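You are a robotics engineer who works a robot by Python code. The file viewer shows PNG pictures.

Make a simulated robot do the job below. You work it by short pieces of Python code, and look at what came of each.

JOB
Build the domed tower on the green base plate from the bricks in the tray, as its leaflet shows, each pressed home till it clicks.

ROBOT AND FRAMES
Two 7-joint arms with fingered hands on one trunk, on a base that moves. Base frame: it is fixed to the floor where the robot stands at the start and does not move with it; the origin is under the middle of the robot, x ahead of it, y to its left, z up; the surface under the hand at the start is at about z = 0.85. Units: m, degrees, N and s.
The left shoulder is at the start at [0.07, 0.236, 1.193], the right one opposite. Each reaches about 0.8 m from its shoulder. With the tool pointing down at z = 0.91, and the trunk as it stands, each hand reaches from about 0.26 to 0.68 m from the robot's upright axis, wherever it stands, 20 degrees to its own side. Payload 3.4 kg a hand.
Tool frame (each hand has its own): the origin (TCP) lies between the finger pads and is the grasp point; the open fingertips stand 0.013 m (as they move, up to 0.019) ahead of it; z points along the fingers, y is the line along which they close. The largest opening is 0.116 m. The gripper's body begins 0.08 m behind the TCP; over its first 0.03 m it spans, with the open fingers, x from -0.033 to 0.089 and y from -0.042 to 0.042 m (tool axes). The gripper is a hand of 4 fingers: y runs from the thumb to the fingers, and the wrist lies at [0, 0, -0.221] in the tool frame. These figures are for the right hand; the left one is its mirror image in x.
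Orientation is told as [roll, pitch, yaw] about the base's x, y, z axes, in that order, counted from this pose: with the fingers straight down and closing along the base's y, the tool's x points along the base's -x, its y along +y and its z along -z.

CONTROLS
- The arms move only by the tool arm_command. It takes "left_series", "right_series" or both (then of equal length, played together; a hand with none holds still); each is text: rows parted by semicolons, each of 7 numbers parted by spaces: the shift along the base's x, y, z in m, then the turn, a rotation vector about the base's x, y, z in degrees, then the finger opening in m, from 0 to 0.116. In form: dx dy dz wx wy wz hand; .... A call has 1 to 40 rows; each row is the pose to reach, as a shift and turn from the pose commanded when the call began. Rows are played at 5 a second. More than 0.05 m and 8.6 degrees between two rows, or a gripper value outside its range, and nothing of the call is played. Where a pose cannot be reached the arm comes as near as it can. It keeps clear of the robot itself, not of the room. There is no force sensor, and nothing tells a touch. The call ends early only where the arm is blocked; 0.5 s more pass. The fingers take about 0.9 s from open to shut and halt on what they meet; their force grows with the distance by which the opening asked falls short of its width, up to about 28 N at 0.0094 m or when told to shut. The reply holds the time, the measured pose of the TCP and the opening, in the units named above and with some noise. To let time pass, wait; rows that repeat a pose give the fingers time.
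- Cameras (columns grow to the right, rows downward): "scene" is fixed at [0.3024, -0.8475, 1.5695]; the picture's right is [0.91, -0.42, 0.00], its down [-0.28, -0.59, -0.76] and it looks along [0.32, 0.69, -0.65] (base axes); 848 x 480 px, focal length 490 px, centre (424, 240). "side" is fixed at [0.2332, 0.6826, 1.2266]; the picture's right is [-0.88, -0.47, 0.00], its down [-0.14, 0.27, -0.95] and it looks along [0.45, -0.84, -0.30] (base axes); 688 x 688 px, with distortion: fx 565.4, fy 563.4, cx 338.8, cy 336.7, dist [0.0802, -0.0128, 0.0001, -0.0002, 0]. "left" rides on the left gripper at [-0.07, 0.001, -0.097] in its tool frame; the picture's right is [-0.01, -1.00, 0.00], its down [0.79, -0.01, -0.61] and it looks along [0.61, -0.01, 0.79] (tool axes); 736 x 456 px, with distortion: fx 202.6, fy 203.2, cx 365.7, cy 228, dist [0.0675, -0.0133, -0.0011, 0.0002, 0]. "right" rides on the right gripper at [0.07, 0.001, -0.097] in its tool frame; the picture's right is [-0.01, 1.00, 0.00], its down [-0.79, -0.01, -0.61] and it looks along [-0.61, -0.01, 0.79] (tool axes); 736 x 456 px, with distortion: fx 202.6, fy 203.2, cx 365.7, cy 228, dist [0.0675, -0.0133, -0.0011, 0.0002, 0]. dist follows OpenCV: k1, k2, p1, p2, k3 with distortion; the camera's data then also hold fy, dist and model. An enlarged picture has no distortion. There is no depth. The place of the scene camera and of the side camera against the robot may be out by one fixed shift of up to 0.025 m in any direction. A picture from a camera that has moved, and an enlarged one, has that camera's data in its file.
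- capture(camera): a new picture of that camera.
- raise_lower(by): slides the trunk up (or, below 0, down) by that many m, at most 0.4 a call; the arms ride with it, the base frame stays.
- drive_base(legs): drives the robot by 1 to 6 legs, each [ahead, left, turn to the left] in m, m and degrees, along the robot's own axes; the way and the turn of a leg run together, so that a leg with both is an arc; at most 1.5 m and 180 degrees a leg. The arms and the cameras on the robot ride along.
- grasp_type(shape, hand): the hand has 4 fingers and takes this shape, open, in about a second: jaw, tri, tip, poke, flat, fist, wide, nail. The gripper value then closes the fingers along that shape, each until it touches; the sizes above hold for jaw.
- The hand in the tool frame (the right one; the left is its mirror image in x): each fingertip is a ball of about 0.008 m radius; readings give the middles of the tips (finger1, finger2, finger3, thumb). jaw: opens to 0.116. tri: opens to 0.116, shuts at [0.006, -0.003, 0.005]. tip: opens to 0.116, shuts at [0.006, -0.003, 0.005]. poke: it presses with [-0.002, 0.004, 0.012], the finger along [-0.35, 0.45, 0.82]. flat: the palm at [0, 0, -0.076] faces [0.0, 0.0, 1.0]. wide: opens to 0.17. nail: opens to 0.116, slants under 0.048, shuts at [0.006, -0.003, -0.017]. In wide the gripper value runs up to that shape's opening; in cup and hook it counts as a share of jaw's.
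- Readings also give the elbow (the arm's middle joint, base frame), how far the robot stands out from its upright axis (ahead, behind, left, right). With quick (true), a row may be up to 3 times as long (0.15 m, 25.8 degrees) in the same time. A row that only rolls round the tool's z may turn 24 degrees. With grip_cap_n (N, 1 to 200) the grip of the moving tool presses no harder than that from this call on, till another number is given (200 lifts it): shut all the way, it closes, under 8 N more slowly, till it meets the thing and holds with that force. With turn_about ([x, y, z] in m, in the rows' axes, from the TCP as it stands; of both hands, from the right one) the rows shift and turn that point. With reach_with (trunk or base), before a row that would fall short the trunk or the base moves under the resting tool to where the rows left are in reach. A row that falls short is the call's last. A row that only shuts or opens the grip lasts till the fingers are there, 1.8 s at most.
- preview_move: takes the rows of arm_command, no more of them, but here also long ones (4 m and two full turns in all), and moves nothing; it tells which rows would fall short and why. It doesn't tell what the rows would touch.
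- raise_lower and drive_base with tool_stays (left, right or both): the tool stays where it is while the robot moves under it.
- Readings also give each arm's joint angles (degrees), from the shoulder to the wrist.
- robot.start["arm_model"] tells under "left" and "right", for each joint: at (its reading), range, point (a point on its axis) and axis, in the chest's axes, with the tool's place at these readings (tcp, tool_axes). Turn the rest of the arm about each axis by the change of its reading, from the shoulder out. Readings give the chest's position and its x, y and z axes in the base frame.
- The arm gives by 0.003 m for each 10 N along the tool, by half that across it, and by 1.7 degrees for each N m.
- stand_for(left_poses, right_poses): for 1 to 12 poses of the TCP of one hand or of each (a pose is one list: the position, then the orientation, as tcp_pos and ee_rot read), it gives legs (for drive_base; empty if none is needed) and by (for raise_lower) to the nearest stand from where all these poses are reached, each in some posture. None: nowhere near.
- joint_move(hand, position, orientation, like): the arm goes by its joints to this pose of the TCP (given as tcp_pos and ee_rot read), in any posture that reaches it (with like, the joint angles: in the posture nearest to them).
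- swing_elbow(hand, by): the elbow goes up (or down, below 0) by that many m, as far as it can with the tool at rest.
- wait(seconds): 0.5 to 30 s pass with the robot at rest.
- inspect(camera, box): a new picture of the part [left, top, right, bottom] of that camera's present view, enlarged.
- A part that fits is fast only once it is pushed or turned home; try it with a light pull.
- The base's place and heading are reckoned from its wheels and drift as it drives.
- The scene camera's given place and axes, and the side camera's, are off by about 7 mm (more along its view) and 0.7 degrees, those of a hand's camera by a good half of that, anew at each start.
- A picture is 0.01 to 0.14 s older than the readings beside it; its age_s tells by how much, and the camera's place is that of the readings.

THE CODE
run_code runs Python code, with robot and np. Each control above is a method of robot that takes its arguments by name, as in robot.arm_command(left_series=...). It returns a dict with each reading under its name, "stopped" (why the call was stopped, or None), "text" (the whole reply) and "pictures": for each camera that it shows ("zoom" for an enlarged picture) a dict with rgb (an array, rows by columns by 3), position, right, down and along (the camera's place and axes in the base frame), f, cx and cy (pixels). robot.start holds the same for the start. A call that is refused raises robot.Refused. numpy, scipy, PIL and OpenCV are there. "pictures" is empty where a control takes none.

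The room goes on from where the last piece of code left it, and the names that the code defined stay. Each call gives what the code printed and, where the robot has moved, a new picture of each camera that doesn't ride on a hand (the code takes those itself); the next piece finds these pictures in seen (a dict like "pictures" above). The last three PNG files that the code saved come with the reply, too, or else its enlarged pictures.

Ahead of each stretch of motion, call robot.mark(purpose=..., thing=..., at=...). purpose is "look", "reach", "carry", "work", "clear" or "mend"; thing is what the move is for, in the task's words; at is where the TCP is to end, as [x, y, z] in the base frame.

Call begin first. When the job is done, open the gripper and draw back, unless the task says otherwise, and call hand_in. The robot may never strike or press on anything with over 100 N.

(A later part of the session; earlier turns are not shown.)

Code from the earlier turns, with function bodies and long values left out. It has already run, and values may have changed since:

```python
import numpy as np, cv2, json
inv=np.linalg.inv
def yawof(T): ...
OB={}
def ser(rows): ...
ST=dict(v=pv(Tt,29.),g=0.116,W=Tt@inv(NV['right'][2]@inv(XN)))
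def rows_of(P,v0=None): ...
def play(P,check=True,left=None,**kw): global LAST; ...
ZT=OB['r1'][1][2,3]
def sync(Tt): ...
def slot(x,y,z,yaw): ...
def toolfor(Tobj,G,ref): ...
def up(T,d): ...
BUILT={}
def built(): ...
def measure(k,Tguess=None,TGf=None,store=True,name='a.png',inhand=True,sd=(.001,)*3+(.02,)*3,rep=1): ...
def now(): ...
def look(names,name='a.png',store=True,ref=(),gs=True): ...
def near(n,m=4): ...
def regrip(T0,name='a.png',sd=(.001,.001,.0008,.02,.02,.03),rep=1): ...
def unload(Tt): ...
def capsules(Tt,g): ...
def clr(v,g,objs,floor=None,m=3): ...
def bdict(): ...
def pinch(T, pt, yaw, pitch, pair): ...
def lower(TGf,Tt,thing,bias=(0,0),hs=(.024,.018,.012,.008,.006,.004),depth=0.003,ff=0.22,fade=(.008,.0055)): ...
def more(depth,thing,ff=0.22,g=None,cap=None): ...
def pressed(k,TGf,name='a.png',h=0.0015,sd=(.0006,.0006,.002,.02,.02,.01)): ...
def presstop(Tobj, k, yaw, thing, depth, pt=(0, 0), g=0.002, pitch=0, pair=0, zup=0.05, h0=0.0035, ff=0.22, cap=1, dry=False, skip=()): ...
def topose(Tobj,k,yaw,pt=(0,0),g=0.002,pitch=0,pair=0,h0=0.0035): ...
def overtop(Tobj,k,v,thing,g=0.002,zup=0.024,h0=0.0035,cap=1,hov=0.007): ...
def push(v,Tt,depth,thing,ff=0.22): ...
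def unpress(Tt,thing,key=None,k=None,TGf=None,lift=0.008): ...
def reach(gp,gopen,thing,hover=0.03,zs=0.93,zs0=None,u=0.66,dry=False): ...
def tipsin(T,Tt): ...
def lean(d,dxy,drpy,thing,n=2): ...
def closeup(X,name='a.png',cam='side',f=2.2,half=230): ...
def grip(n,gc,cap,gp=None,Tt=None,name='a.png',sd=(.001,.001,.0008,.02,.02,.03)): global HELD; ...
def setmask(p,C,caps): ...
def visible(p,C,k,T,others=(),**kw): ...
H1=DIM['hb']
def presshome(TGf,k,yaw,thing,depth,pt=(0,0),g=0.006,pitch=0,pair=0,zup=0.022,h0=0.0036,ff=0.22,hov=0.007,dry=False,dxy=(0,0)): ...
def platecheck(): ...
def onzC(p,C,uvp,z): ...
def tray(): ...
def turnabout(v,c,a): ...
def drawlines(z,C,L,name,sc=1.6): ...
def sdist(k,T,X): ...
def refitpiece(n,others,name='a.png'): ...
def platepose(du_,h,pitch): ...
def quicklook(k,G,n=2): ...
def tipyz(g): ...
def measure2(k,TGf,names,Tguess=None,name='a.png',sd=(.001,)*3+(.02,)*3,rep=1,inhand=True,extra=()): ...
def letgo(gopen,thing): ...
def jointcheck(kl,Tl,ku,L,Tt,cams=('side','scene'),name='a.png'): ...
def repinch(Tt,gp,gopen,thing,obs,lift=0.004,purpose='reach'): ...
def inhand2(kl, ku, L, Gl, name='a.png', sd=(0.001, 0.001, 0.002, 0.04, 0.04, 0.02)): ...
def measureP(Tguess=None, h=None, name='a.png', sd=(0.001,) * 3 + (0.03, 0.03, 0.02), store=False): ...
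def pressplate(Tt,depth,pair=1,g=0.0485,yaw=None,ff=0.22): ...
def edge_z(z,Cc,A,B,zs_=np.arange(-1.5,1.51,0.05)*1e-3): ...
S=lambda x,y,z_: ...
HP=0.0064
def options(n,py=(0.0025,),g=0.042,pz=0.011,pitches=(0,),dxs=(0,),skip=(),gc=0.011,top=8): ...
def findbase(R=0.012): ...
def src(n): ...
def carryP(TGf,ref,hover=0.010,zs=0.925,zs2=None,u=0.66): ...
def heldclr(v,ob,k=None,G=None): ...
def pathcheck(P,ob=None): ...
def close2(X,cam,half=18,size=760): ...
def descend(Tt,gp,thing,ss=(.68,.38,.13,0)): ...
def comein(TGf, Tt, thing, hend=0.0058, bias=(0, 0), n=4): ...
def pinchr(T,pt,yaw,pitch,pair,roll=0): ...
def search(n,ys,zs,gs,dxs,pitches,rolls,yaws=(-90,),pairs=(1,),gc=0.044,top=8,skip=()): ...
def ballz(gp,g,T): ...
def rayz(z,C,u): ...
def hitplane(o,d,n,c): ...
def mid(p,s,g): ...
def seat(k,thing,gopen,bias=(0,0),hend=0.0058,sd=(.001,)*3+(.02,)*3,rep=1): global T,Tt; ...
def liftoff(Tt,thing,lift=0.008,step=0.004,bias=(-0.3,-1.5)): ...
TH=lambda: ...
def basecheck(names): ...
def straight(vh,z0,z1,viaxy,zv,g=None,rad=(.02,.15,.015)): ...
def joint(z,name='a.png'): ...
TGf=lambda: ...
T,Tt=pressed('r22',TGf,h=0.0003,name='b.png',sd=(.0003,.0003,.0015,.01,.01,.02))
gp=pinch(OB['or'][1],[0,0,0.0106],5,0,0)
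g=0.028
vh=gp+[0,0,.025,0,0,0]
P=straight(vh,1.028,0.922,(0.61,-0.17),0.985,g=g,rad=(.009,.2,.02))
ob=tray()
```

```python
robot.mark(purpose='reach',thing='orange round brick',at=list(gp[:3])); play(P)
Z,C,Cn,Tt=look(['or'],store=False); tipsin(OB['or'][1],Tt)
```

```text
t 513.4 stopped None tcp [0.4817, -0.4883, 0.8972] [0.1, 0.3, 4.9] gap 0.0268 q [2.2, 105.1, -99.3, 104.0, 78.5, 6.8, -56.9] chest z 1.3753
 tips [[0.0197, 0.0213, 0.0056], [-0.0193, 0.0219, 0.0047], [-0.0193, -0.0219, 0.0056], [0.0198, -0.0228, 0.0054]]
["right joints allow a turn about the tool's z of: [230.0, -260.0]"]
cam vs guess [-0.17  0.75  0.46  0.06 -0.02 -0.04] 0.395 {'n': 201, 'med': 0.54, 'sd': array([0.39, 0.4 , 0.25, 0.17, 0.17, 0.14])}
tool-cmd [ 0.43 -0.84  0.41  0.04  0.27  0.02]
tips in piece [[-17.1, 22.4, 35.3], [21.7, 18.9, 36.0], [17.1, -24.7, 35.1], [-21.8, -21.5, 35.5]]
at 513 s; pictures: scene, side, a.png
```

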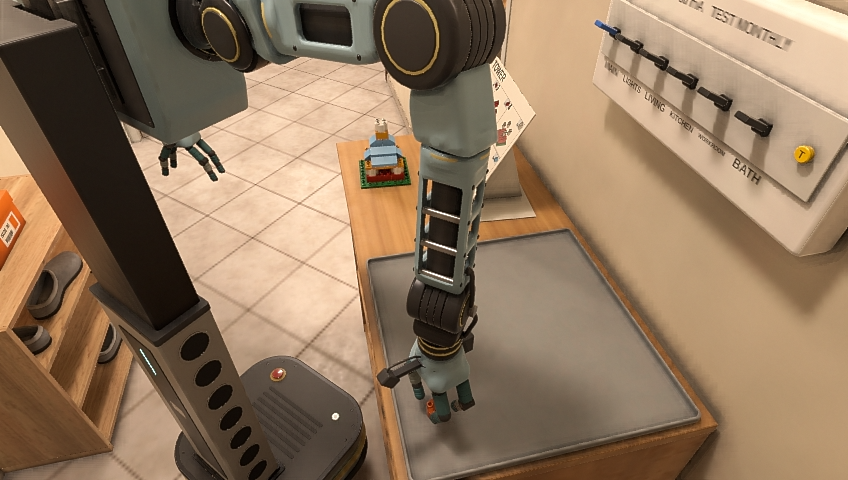

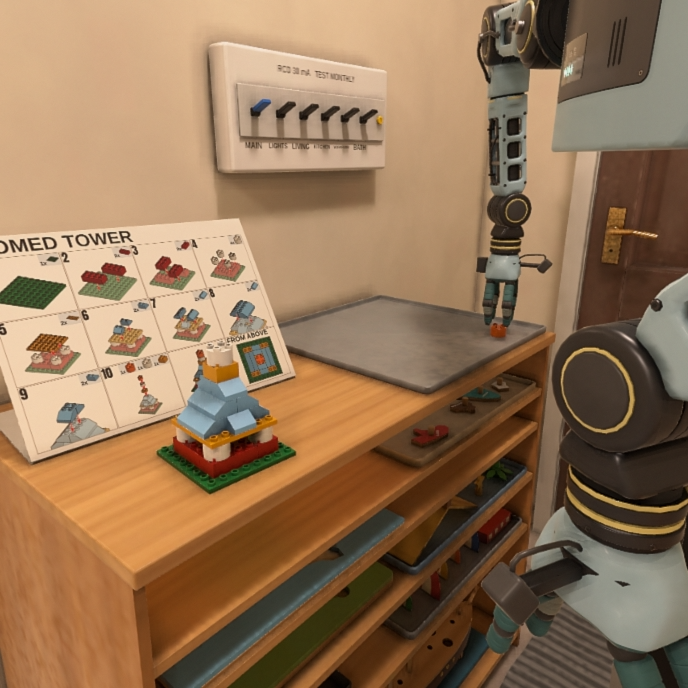

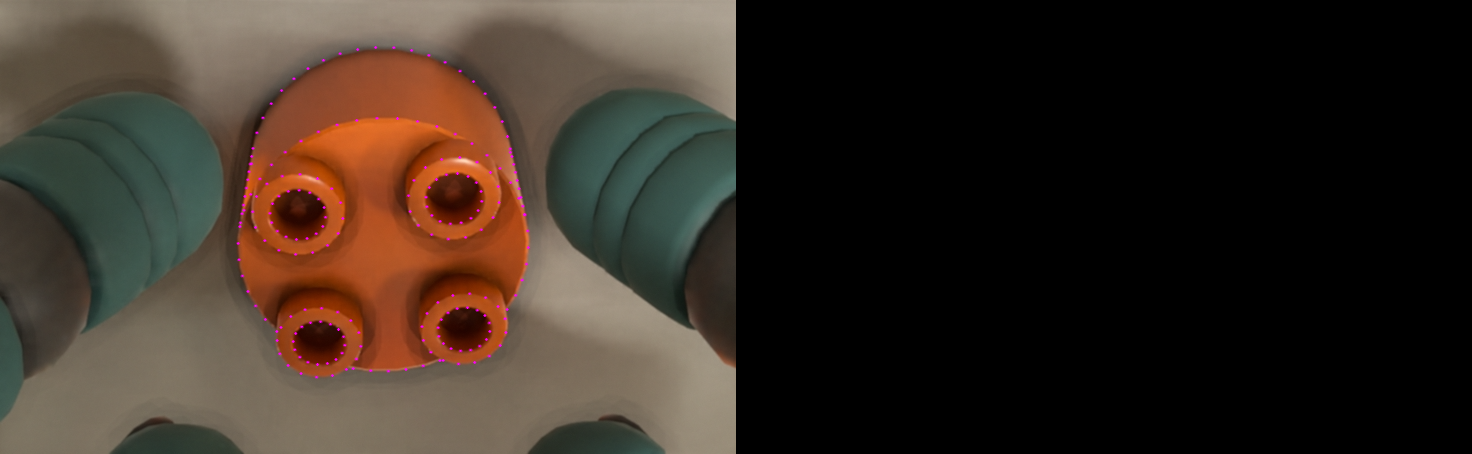

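```python
descend(Tt,gp+[0,0,.0003,0,0,0],'orange round brick')
Z,C,Cn,Tt=look(['or'],name=None,store=False); tipsin(OB['or'][1],Tt)
sync(Tt); P=[np.r_[gp,ST['g']]]*2 if np.linalg.norm((gp-ST['v'])[:3])>0.0011 else []
play(P+[np.r_[P[-1][:6] if P else ST['v'],0.006]],check=False,grip_cap_n=4)
k,T0=OB.pop('or'); HELD=[k,None,'or',T0]
T,Tt=regrip(T0,sd=(.001,.001,.001,.02,.02,.08),rep=2)
TGf=lambda:slot(0,0,7*H1+HP,0)
vh=toolfor(up(TGf(),0.012),HELD[1],-20); print(vh,clr(toolfor(up(TGf(),0.003),HELD[1],-20),0.011,bdict()))
P=straight(vh,0.92,1.047,(0.615,-0.17),0.985,rad=(.02,.2,.015)); ob=tray(); ob.update(bdict())
print(len(P),min(heldclr(p[:6],ob) for p in P[1:]),min(clr(p[:6],p[6],ob,m=1)[0] for p in P[1:]))
print(robot.preview_move(right_series=ser(rows_of(P)))['text'])
```

```text
t 514.8 stopped None tcp [0.4791, -0.4864, 0.8719] [-0.1, -0.1, 5.0] gap 0.0268 q [5.6, 100.1, -102.4, 99.8, 88.5, 6.9, -66.8] chest z 1.3753
 tips [[0.0197, 0.0213, 0.0056], [-0.0193, 0.0219, 0.0047], [-0.0193, -0.0219, 0.0056], [0.0198, -0.0228, 0.0054]]
["right joints allow a turn about the tool's z of: [240.0, -350.0]"]
cam vs guess [ 0.5  -0.76  0.07  0.03  0.04  0.1 ] 0.387 {'n': 203, 'med': 0.39, 'sd': array([0.32, 0.32, 0.19, 0.17, 0.16, 0.13])}
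tool-cmd [-0.5   0.43  0.05  0.06 -0.18  0.12]
tips in piece [[-17.8, 23.7, 10.1], [21.1, 20.3, 11.1], [16.5, -23.2, 10.2], [-22.4, -20.1, 10.3]]
t 515.8 stopped None tcp [0.4791, -0.4866, 0.8721] [-0.1, -0.1, 5.0] gap 0.0096 q [5.5, 100.1, -102.4, 99.8, 88.6, 6.9, -66.9] chest z 1.3753
 tips [[0.0193, 0.0114, 0.0043], [-0.0194, 0.0136, 0.0041], [-0.0188, -0.0127, 0.0042], [0.0192, -0.013, 0.0062]]
["right joints allow a turn about the tool's z of: [240.0, -350.0]"]
moved d(mm) 0.21 0.52 0.70  rot 0.02 0.14 0.26 0.365 [(186, 197, 0.29)]
in hand [-0.0003 0.0008 0.0158 | -179.83 -0.31 173.85] tool-cmd [ 0.56 -0.83  0.75 -0.13 -0.03  0.03]
[[-18.4, 12.7, 11.4], [20.3, 10.7, 11.8], [16.9, -15.4, 11.7], [-20.9, -11.6, 9.5]]
[  0.6607   0.1849   1.0252  -0.1348  -0.3246 -23.7789] [(4.0, 'W5'), (20.2, 'Y'), (39.0, 'S3')]
21 (7.7, 'W5') (9.9, 'W5')
every row is in reach
right fingertips at the last pose, as now bent (base frame): [[0.654, 0.203, 1.021], [0.689, 0.188, 1.021], [0.679, 0.164, 1.021], [0.644, 0.18, 1.02]]
at 516 s; pictures: scene, side, a.png
```

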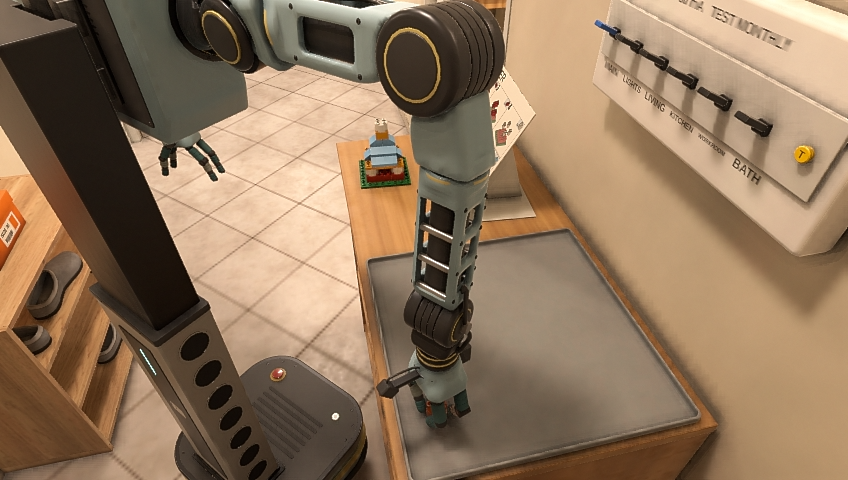

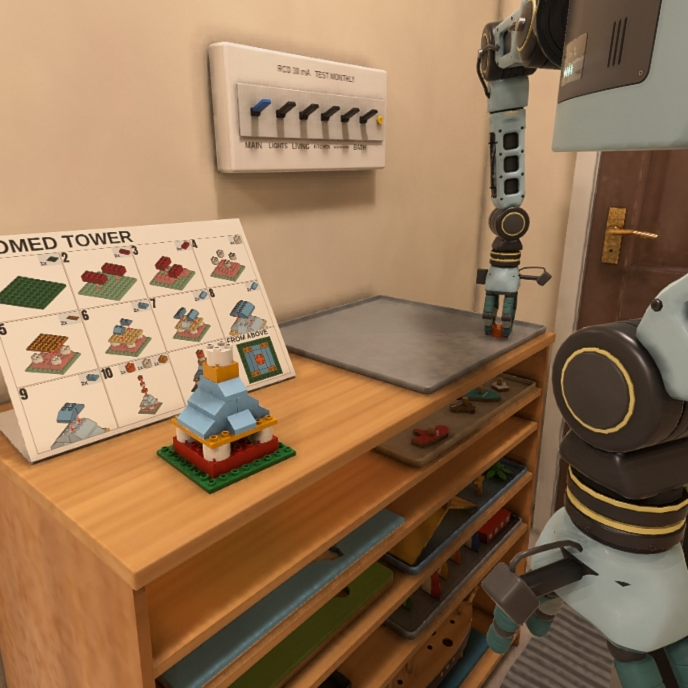

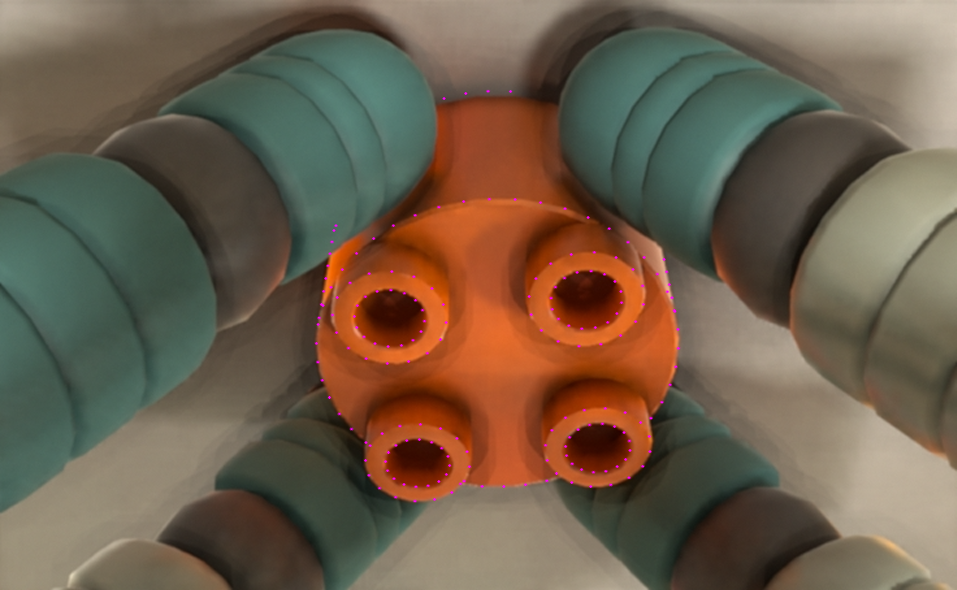

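```python
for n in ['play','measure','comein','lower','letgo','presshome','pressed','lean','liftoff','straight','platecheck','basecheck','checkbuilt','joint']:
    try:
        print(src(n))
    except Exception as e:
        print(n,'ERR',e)
print(now())
print(vh)
print(len(P), P[:3] if hasattr(P,'__getitem__') else P)
```

```text
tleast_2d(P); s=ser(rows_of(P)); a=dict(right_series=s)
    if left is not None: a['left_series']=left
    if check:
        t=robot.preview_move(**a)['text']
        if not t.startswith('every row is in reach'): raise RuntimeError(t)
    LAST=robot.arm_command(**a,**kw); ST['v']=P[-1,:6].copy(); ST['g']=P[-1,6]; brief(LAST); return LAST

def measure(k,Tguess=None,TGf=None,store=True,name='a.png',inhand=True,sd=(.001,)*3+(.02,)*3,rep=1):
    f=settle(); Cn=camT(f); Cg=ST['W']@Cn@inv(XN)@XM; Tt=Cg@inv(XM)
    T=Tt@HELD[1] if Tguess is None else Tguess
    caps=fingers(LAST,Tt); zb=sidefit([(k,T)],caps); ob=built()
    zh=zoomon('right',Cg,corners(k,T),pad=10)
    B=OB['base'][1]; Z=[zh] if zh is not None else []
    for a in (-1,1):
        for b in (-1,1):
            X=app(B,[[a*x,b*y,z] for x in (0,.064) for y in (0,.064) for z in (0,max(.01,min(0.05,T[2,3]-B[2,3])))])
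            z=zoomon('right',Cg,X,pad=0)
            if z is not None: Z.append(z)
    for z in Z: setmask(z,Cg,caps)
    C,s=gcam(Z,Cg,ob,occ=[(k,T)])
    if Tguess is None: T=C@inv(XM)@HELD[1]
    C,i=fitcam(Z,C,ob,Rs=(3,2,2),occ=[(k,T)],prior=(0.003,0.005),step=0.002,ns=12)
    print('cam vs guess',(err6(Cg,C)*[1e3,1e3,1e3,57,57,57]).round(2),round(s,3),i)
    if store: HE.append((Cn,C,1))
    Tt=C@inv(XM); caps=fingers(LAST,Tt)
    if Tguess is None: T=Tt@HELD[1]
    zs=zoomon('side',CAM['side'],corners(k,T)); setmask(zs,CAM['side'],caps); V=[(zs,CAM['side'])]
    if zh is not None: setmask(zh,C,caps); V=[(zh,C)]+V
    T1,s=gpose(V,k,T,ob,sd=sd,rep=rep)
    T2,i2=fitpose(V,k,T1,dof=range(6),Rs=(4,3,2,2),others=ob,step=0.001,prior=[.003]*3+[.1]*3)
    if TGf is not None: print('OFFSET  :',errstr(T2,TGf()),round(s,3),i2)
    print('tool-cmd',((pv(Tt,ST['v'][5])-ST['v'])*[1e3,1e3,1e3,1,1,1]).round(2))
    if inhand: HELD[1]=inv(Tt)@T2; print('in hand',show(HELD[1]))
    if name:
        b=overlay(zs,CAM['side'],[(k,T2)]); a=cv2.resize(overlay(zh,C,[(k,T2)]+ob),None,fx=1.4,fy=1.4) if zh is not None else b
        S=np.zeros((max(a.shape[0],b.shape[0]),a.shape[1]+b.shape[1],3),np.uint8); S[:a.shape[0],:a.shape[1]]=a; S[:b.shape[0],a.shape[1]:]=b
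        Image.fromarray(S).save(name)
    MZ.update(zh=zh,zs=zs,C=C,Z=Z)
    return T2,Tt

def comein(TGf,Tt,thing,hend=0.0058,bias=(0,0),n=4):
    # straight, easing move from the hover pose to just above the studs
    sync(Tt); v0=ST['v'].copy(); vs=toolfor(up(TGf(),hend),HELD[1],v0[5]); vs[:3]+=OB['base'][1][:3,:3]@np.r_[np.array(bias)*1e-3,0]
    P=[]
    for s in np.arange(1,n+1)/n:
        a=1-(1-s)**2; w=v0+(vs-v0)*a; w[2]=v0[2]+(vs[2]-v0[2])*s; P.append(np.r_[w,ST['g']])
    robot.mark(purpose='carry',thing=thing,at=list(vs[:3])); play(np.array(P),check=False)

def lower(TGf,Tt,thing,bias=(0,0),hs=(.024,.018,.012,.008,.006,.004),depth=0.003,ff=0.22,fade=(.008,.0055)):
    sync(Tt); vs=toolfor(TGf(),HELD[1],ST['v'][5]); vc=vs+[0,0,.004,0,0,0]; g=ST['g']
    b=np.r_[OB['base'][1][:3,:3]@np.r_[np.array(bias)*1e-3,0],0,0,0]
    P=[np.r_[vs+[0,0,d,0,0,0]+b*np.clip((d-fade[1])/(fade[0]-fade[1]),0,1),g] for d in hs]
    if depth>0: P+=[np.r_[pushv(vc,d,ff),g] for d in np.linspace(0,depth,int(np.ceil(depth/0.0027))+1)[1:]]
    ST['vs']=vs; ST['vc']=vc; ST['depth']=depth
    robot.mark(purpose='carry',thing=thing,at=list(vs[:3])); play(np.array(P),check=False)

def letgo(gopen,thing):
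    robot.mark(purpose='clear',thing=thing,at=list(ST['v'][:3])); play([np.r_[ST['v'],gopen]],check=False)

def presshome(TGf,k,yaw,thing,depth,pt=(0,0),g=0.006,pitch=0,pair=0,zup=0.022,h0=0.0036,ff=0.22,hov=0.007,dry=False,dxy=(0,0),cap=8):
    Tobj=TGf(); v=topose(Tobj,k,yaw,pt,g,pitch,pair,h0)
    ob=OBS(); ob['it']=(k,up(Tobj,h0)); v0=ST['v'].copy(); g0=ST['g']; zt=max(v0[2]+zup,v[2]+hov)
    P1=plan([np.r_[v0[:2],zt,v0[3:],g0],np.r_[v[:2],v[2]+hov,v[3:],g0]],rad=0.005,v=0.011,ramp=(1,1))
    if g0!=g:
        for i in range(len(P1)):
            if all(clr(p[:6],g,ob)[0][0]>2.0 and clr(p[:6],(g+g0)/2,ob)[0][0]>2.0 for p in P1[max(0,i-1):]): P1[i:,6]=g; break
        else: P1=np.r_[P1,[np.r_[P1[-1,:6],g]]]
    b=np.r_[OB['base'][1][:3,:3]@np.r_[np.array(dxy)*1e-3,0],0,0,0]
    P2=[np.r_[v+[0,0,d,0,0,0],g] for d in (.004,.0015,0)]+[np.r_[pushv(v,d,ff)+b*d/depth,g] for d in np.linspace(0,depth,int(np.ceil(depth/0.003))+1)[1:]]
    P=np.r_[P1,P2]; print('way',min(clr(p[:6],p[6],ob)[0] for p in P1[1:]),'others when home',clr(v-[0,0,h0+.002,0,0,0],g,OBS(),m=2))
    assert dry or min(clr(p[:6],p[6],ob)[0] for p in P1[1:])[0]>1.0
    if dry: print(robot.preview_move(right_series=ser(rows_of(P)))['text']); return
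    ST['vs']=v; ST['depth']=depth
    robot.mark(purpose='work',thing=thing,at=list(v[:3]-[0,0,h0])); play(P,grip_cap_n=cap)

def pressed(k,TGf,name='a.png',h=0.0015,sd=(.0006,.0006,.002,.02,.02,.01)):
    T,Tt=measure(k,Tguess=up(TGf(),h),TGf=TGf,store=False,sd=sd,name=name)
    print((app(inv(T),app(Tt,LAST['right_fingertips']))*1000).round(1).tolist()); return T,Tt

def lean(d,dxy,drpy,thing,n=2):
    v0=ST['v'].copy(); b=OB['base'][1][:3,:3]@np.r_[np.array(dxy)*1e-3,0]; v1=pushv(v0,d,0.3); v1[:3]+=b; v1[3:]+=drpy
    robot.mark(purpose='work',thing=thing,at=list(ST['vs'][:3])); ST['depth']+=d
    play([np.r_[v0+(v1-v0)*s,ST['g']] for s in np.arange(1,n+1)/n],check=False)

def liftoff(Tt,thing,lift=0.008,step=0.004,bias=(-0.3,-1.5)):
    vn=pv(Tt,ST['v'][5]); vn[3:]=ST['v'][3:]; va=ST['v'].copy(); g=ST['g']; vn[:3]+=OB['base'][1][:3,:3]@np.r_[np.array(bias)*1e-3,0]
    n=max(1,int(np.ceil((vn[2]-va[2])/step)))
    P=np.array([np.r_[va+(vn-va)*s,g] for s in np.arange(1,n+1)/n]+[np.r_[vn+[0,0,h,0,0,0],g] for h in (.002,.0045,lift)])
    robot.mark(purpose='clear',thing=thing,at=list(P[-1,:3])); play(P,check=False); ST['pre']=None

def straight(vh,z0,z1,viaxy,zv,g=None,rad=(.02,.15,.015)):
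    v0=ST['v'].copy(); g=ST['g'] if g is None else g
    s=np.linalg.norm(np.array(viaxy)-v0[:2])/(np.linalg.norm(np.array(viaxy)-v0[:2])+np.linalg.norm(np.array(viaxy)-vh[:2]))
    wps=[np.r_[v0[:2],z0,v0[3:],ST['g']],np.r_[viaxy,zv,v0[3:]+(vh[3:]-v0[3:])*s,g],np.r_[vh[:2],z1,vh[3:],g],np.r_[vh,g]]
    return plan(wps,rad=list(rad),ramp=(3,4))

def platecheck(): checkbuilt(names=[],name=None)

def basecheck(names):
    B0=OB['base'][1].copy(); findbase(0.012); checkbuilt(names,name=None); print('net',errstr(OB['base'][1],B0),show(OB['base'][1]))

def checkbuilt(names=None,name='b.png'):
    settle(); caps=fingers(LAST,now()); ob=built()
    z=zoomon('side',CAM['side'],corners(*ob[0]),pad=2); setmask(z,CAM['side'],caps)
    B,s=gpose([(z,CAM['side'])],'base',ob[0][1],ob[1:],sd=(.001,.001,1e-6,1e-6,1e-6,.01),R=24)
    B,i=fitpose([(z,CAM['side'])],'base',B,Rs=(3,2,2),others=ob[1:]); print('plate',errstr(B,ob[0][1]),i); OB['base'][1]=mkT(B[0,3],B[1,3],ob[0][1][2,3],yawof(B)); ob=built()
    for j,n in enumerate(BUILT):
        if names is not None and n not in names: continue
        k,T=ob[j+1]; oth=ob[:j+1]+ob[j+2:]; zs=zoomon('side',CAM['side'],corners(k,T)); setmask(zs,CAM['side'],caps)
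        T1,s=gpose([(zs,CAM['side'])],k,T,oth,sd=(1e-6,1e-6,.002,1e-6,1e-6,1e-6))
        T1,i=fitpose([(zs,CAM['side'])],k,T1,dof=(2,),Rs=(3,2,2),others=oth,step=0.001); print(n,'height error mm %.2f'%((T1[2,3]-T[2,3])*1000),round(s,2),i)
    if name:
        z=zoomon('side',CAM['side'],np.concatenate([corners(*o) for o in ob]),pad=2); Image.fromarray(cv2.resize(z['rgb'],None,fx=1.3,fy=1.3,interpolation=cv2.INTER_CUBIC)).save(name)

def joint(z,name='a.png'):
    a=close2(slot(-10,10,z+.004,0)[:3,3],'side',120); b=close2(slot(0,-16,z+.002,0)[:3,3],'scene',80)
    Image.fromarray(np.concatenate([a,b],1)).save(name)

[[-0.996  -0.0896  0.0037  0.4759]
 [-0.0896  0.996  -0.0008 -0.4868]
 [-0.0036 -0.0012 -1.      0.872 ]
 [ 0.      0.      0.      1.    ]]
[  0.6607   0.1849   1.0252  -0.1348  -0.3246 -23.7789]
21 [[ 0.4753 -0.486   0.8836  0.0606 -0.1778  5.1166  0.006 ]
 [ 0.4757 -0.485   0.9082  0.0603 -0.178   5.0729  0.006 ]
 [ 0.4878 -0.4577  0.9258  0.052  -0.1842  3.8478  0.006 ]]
at 516 s; pictures: none, as the robot has not moved
```

```python
robot.mark(purpose='carry',thing='orange round brick',at=list(vh[:3])); play(P)
platecheck(); T,Tt=measure('r22',TGf=TGf,sd=(.001,.001,.001,.02,.02,.06),rep=2)
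```

```text
t 522.2 stopped None tcp [0.666, 0.1826, 1.0241] [-0.1, -0.3, -24.1] gap 0.0103 q [59.5, 13.1, -68.6, 73.4, 57.5, -93.4, 16.4] chest z 1.3745
 tips [[0.019, 0.011, 0.0034], [-0.0192, 0.011, 0.0039], [-0.0191, -0.0123, 0.004], [0.0188, -0.0111, 0.004]]
["right joints allow a turn about the tool's z of: [180.0, -190.0]"]
plate d(mm) -0.00 0.00 -0.03  rot -0.00 -0.00 0.00 [(776, 781, 0.14)]
plate d(mm) -0.05 0.02 0.00  rot 0.00 0.00 -0.01 [(494, 501, 0.15)]
cam vs guess [ 0.01 -0.08 -0.36 -0.04  0.06  0.12] 0.427 {'n': 1754, 'med': 0.49, 'sd': array([0.09, 0.1 , 0.12, 0.03, 0.03, 0.02])}
OFFSET  : d(mm) -0.88 0.32 11.44  rot -0.02 -0.40 1.13 0.34 [(173, 189, 0.37), (114, 121, 0.79)]
tool-cmd [-0.93  0.72 -1.09  0.04 -0.01 -0.05]
in hand [-0.0005 0.0008 0.0153 | -179.88 0.08 172.67]
at 522 s; pictures: scene, side, a.png
```

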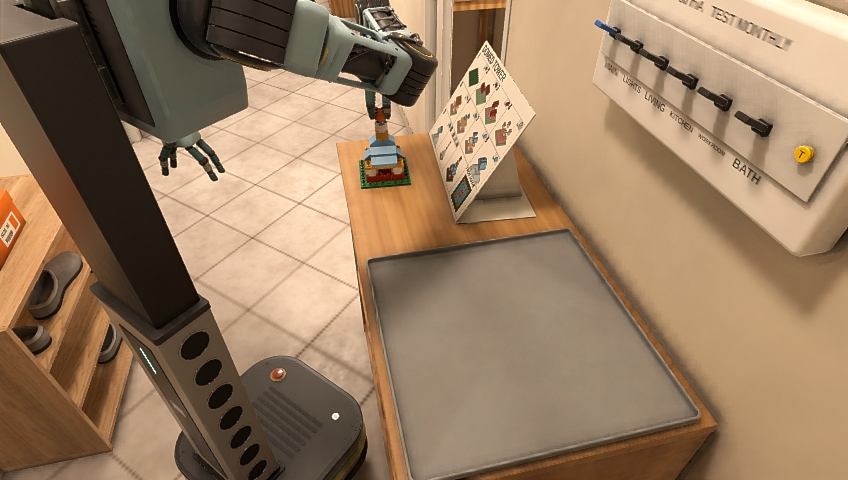

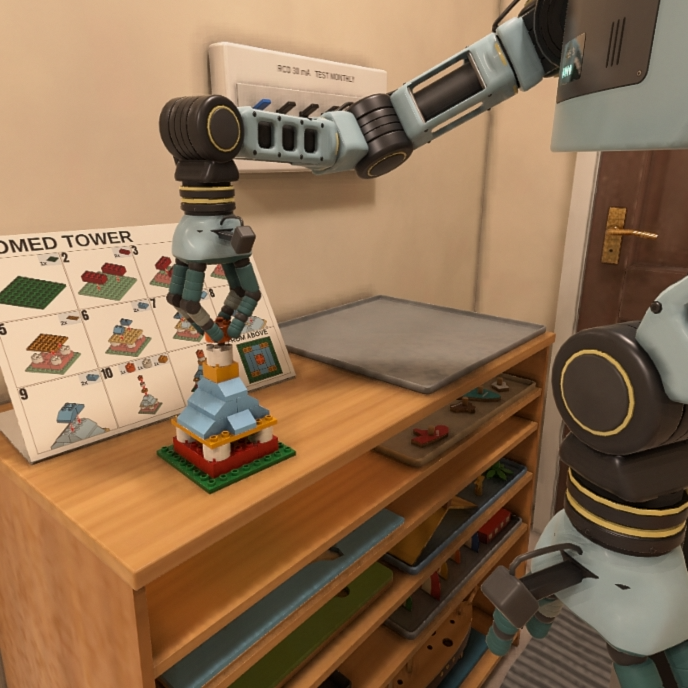

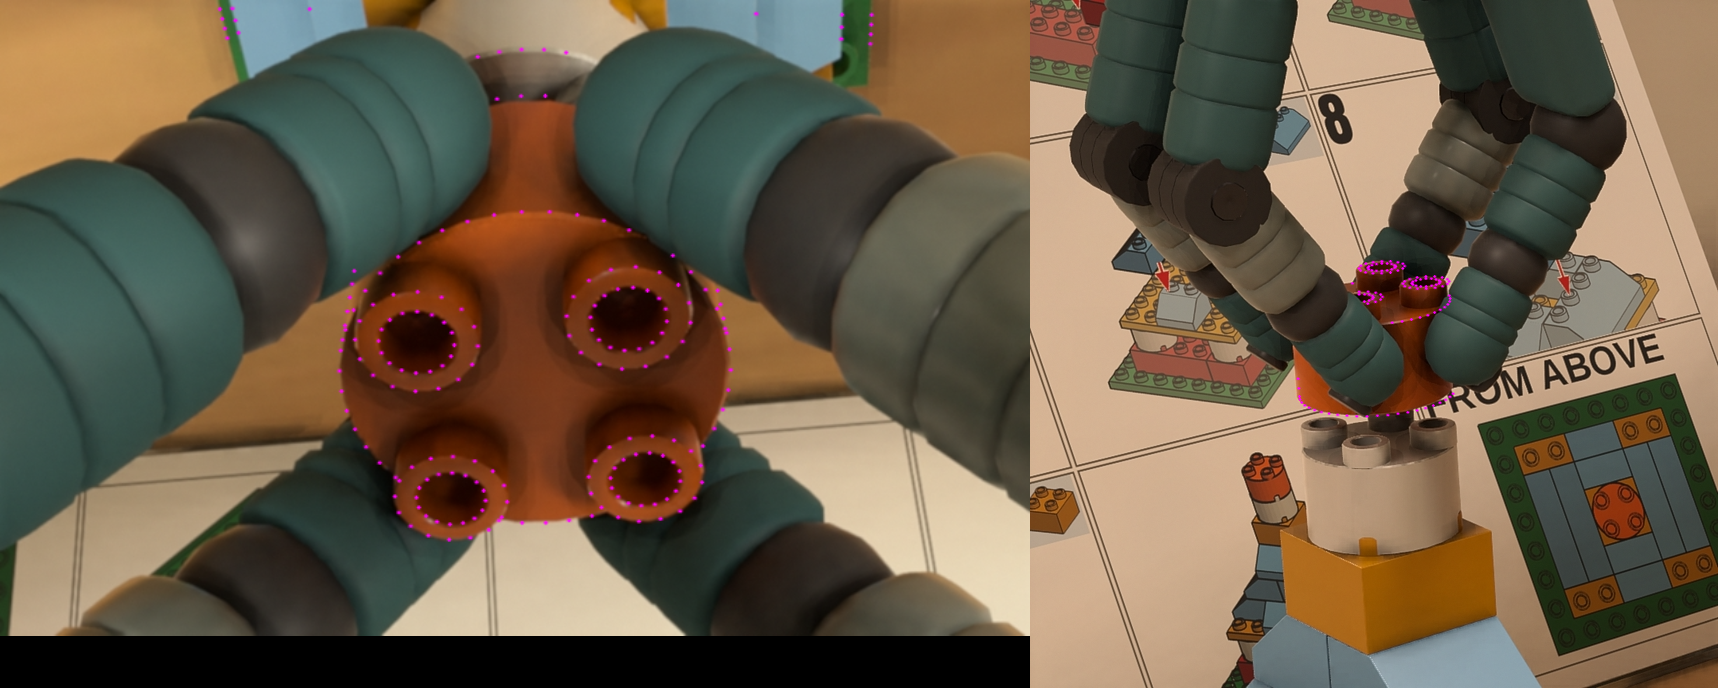

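```python
comein(TGf,Tt,'orange round brick',hend=0.0062)
T,Tt=measure('r22',TGf=TGf,sd=(.0005,.0005,.0005,.01,.01,.02),rep=2)
```

```text
t 523.3 stopped None tcp [0.6671, 0.183, 1.0195] [-0.2, 0.2, -25.1] gap 0.0112 q [59.0, 13.1, -68.4, 72.6, 57.5, -92.8, 16.7] chest z 1.3745
 tips [[0.0188, 0.0115, 0.0028], [-0.0192, 0.011, 0.0039], [-0.0191, -0.0123, 0.004], [0.0188, -0.0111, 0.004]]
["right joints allow a turn about the tool's z of: [180.0, -190.0]"]
plate d(mm) -0.05 0.02 0.00  rot 0.00 0.00 -0.01 [(494, 501, 0.16)]
cam vs guess [-0.52 -0.85  0.02 -0.15  0.06  0.07] 0.422 {'n': 1742, 'med': 0.52, 'sd': array([0.08, 0.1 , 0.12, 0.03, 0.03, 0.02])}
OFFSET  : d(mm) -0.08 -0.20 7.06  rot 1.08 0.49 -0.02 0.332 [(177, 189, 0.38), (113, 128, 0.59)]
tool-cmd [-0.06 -0.44  0.57 -0.08  0.1   0.03]
in hand [-0.0004 0.0010 0.0150 | -178.73 -0.31 172.71]
at 523 s; pictures: scene, side, a.png
```

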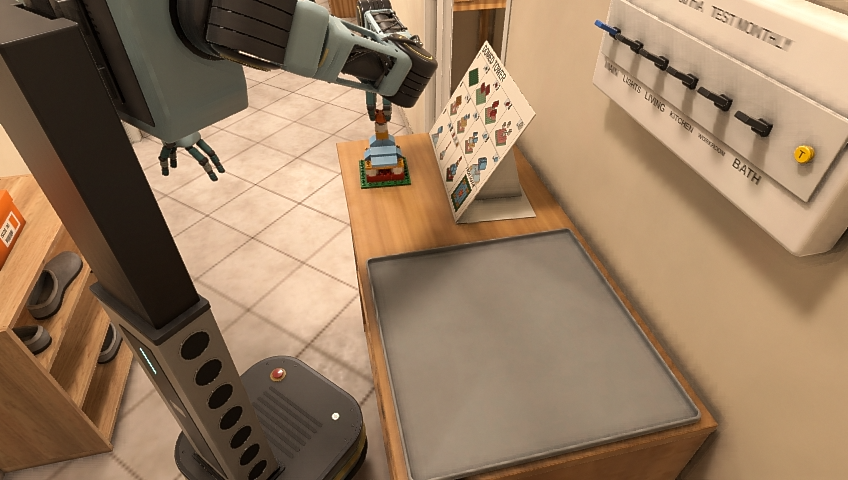

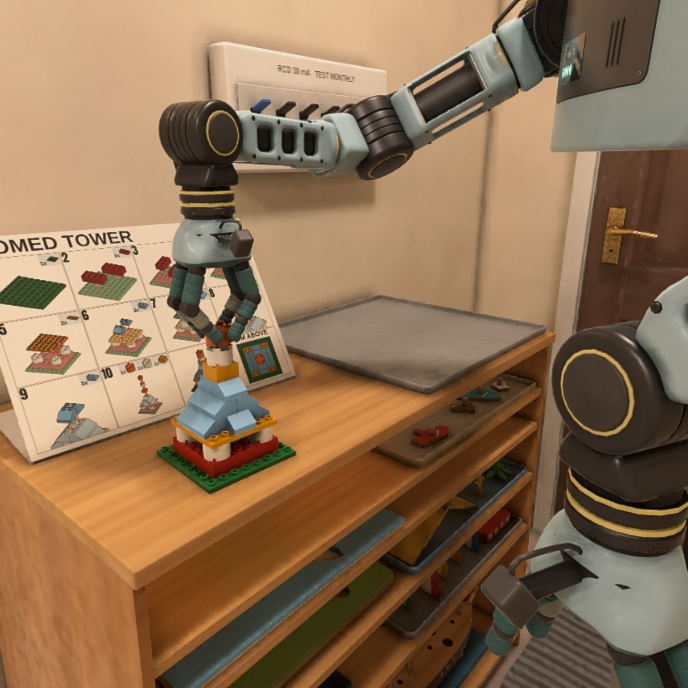

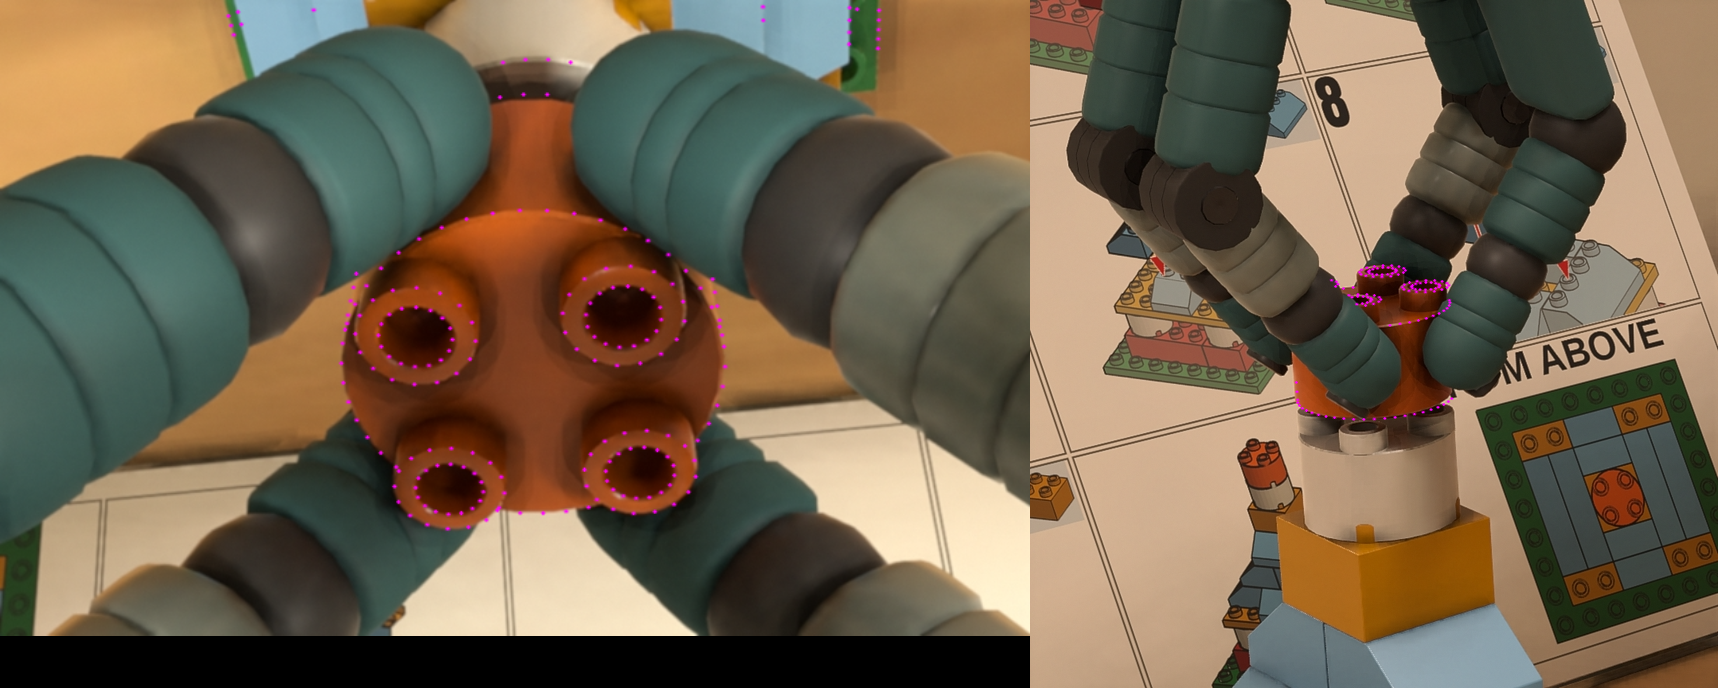

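```python
lower(TGf,Tt,'orange round brick',hs=(.0057,.005,.004),depth=0.0013)
platecheck(); T,Tt=measure('r22',TGf=TGf,sd=(.0005,.0005,.001,.02,.02,.02),rep=2)
```

```text
t 524.5 stopped None tcp [0.6673, 0.1831, 1.0162] [-1.4, -0.3, -25.1] gap 0.0113 q [59.3, 11.8, -68.9, 70.4, 57.3, -93.2, 16.2] chest z 1.3746
 tips [[0.0188, 0.0115, 0.0028], [-0.0192, 0.0108, 0.004], [-0.0191, -0.0123, 0.004], [0.0188, -0.0111, 0.004]]
["right joints allow a turn about the tool's z of: [180.0, -190.0]"]
plate d(mm) 1.18 -0.06 -0.01  rot 0.00 0.00 -0.08 [(772, 779, 0.15)]
plate d(mm) -0.02 -0.03 0.00  rot 0.00 0.00 -0.01 [(497, 501, 0.14)]
cam vs guess [-0.79 -0.2   0.77 -0.06  0.06  0.02] 0.421 {'n': 1709, 'med': 0.5, 'sd': array([0.09, 0.09, 0.11, 0.03, 0.03, 0.02])}
OFFSET  : d(mm) -0.35 0.02 3.57  rot 0.12 0.36 0.09 0.344 [(178, 191, 0.34), (118, 127, 0.68)]
tool-cmd [ 0.5  -0.4   0.77 -0.07  0.18 -0.04]
in hand [-0.0004 0.0010 0.0149 | -178.56 -0.48 172.66]
at 524 s; pictures: scene, side, a.png
```

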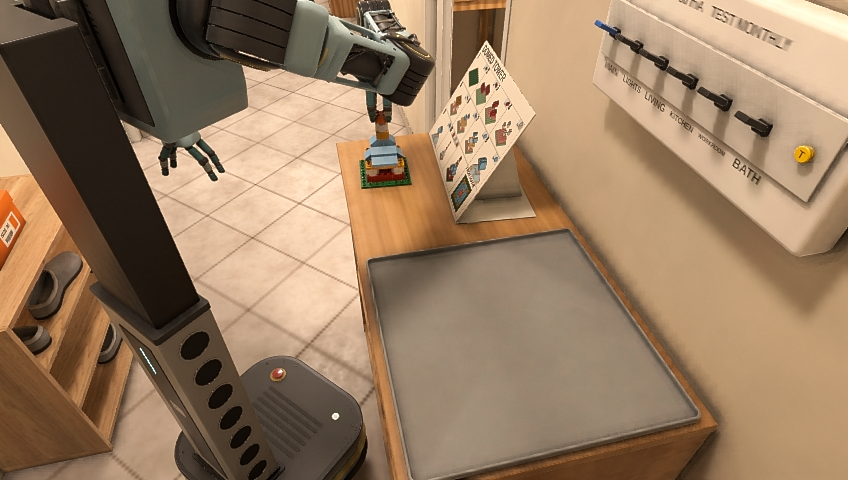

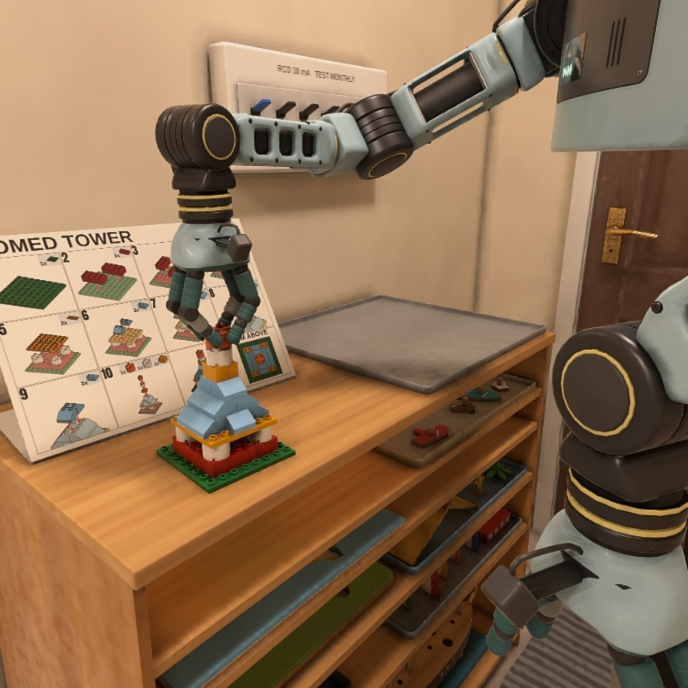

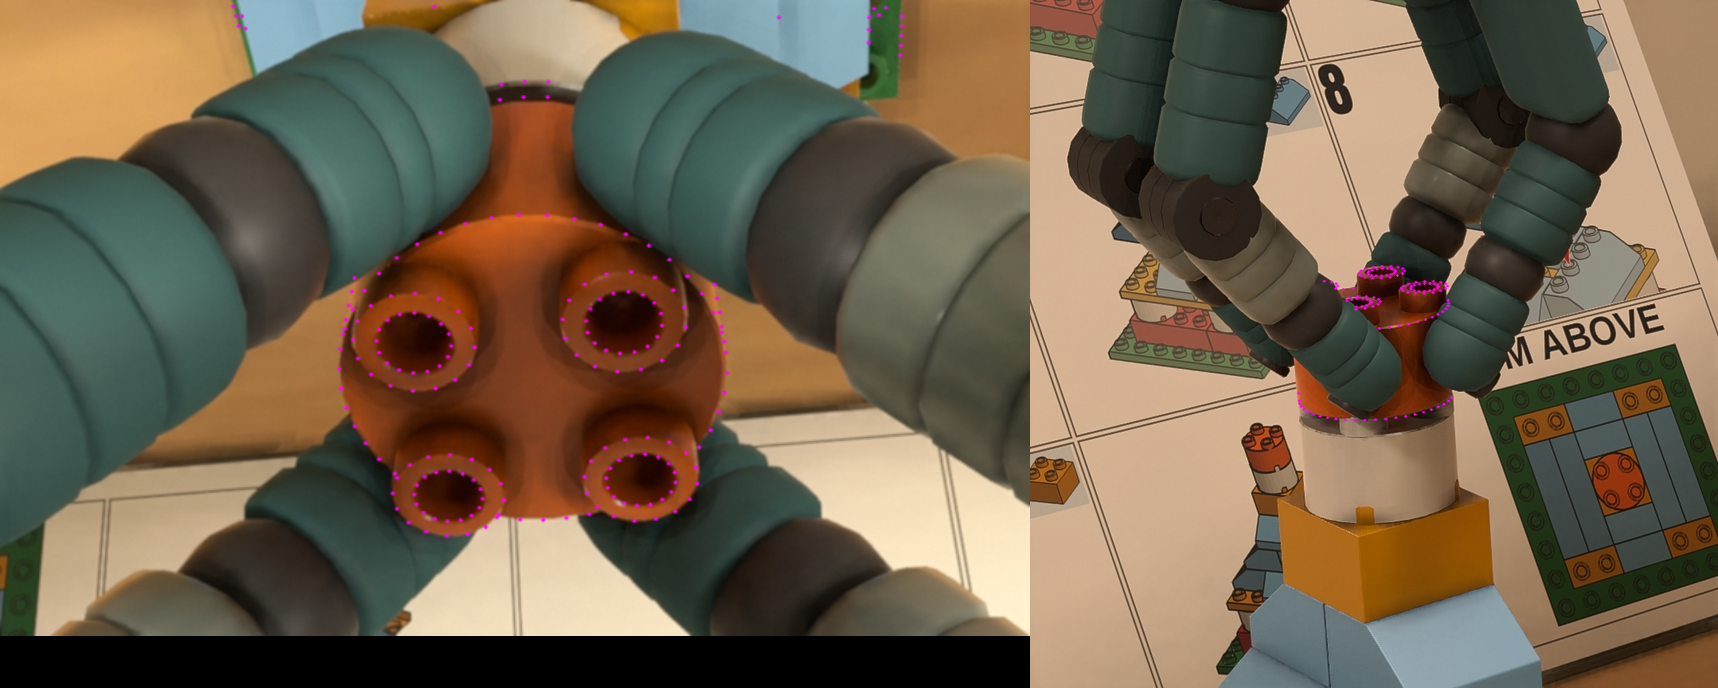

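```python
letgo(0.024,'orange round brick'); platecheck()
T,Tt=measure('r22',Tguess=up(TGf(),0.0036),TGf=TGf,store=False,inhand=False,sd=(.001,.001,.001,.02,.02,.08),rep=2); sync(Tt)
presshome(TGf,'r22',yawof(TGf()),'orange round brick',0.0205,pt=(0,0),g=0.005,pitch=-1,pair=1,zup=0.028,h0=0.0035,dxy=(-0.3,-0.8),cap=10,dry=True)
```

```text
t 525.4 stopped None tcp [0.6672, 0.1836, 1.0158] [-1.4, -0.3, -25.1] gap 0.0252 q [59.3, 11.8, -68.9, 70.3, 57.2, -93.1, 16.2] chest z 1.3745
 tips [[0.0187, 0.0201, 0.0052], [-0.0196, 0.0202, 0.0043], [-0.0185, -0.021, 0.0039], [0.0195, -0.0197, 0.0041]]
["right joints allow a turn about the tool's z of: [180.0, -190.0]"]
plate d(mm) -0.03 -0.06 -0.03  rot 0.00 0.00 -0.03 [(774, 780, 0.15)]
plate d(mm) -0.04 0.02 0.00  rot 0.00 0.00 -0.01 [(497, 501, 0.13)]
cam vs guess [-0.55 -0.63  0.89 -0.12  0.04  0.02] 0.418 {'n': 1789, 'med': 0.53, 'sd': array([0.07, 0.08, 0.11, 0.03, 0.03, 0.02])}
OFFSET  : d(mm) -0.75 0.05 3.44  rot -0.06 0.48 0.01 0.336 [(210, 225, 0.51), (157, 182, 0.83)]
tool-cmd [ 0.36  0.38 -0.02 -0.07  0.11 -0.05]
way (2.8, 'it') others when home [(16.5, 'W5'), (35.6, 'Y')]
every row is in reach
right fingertips at the last pose, as now bent (base frame): [[0.679, 0.203, 1.013], [0.715, 0.192, 1.015], [0.702, 0.153, 1.015], [0.666, 0.165, 1.014]]
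at 525 s; pictures: scene, side, a.png
```

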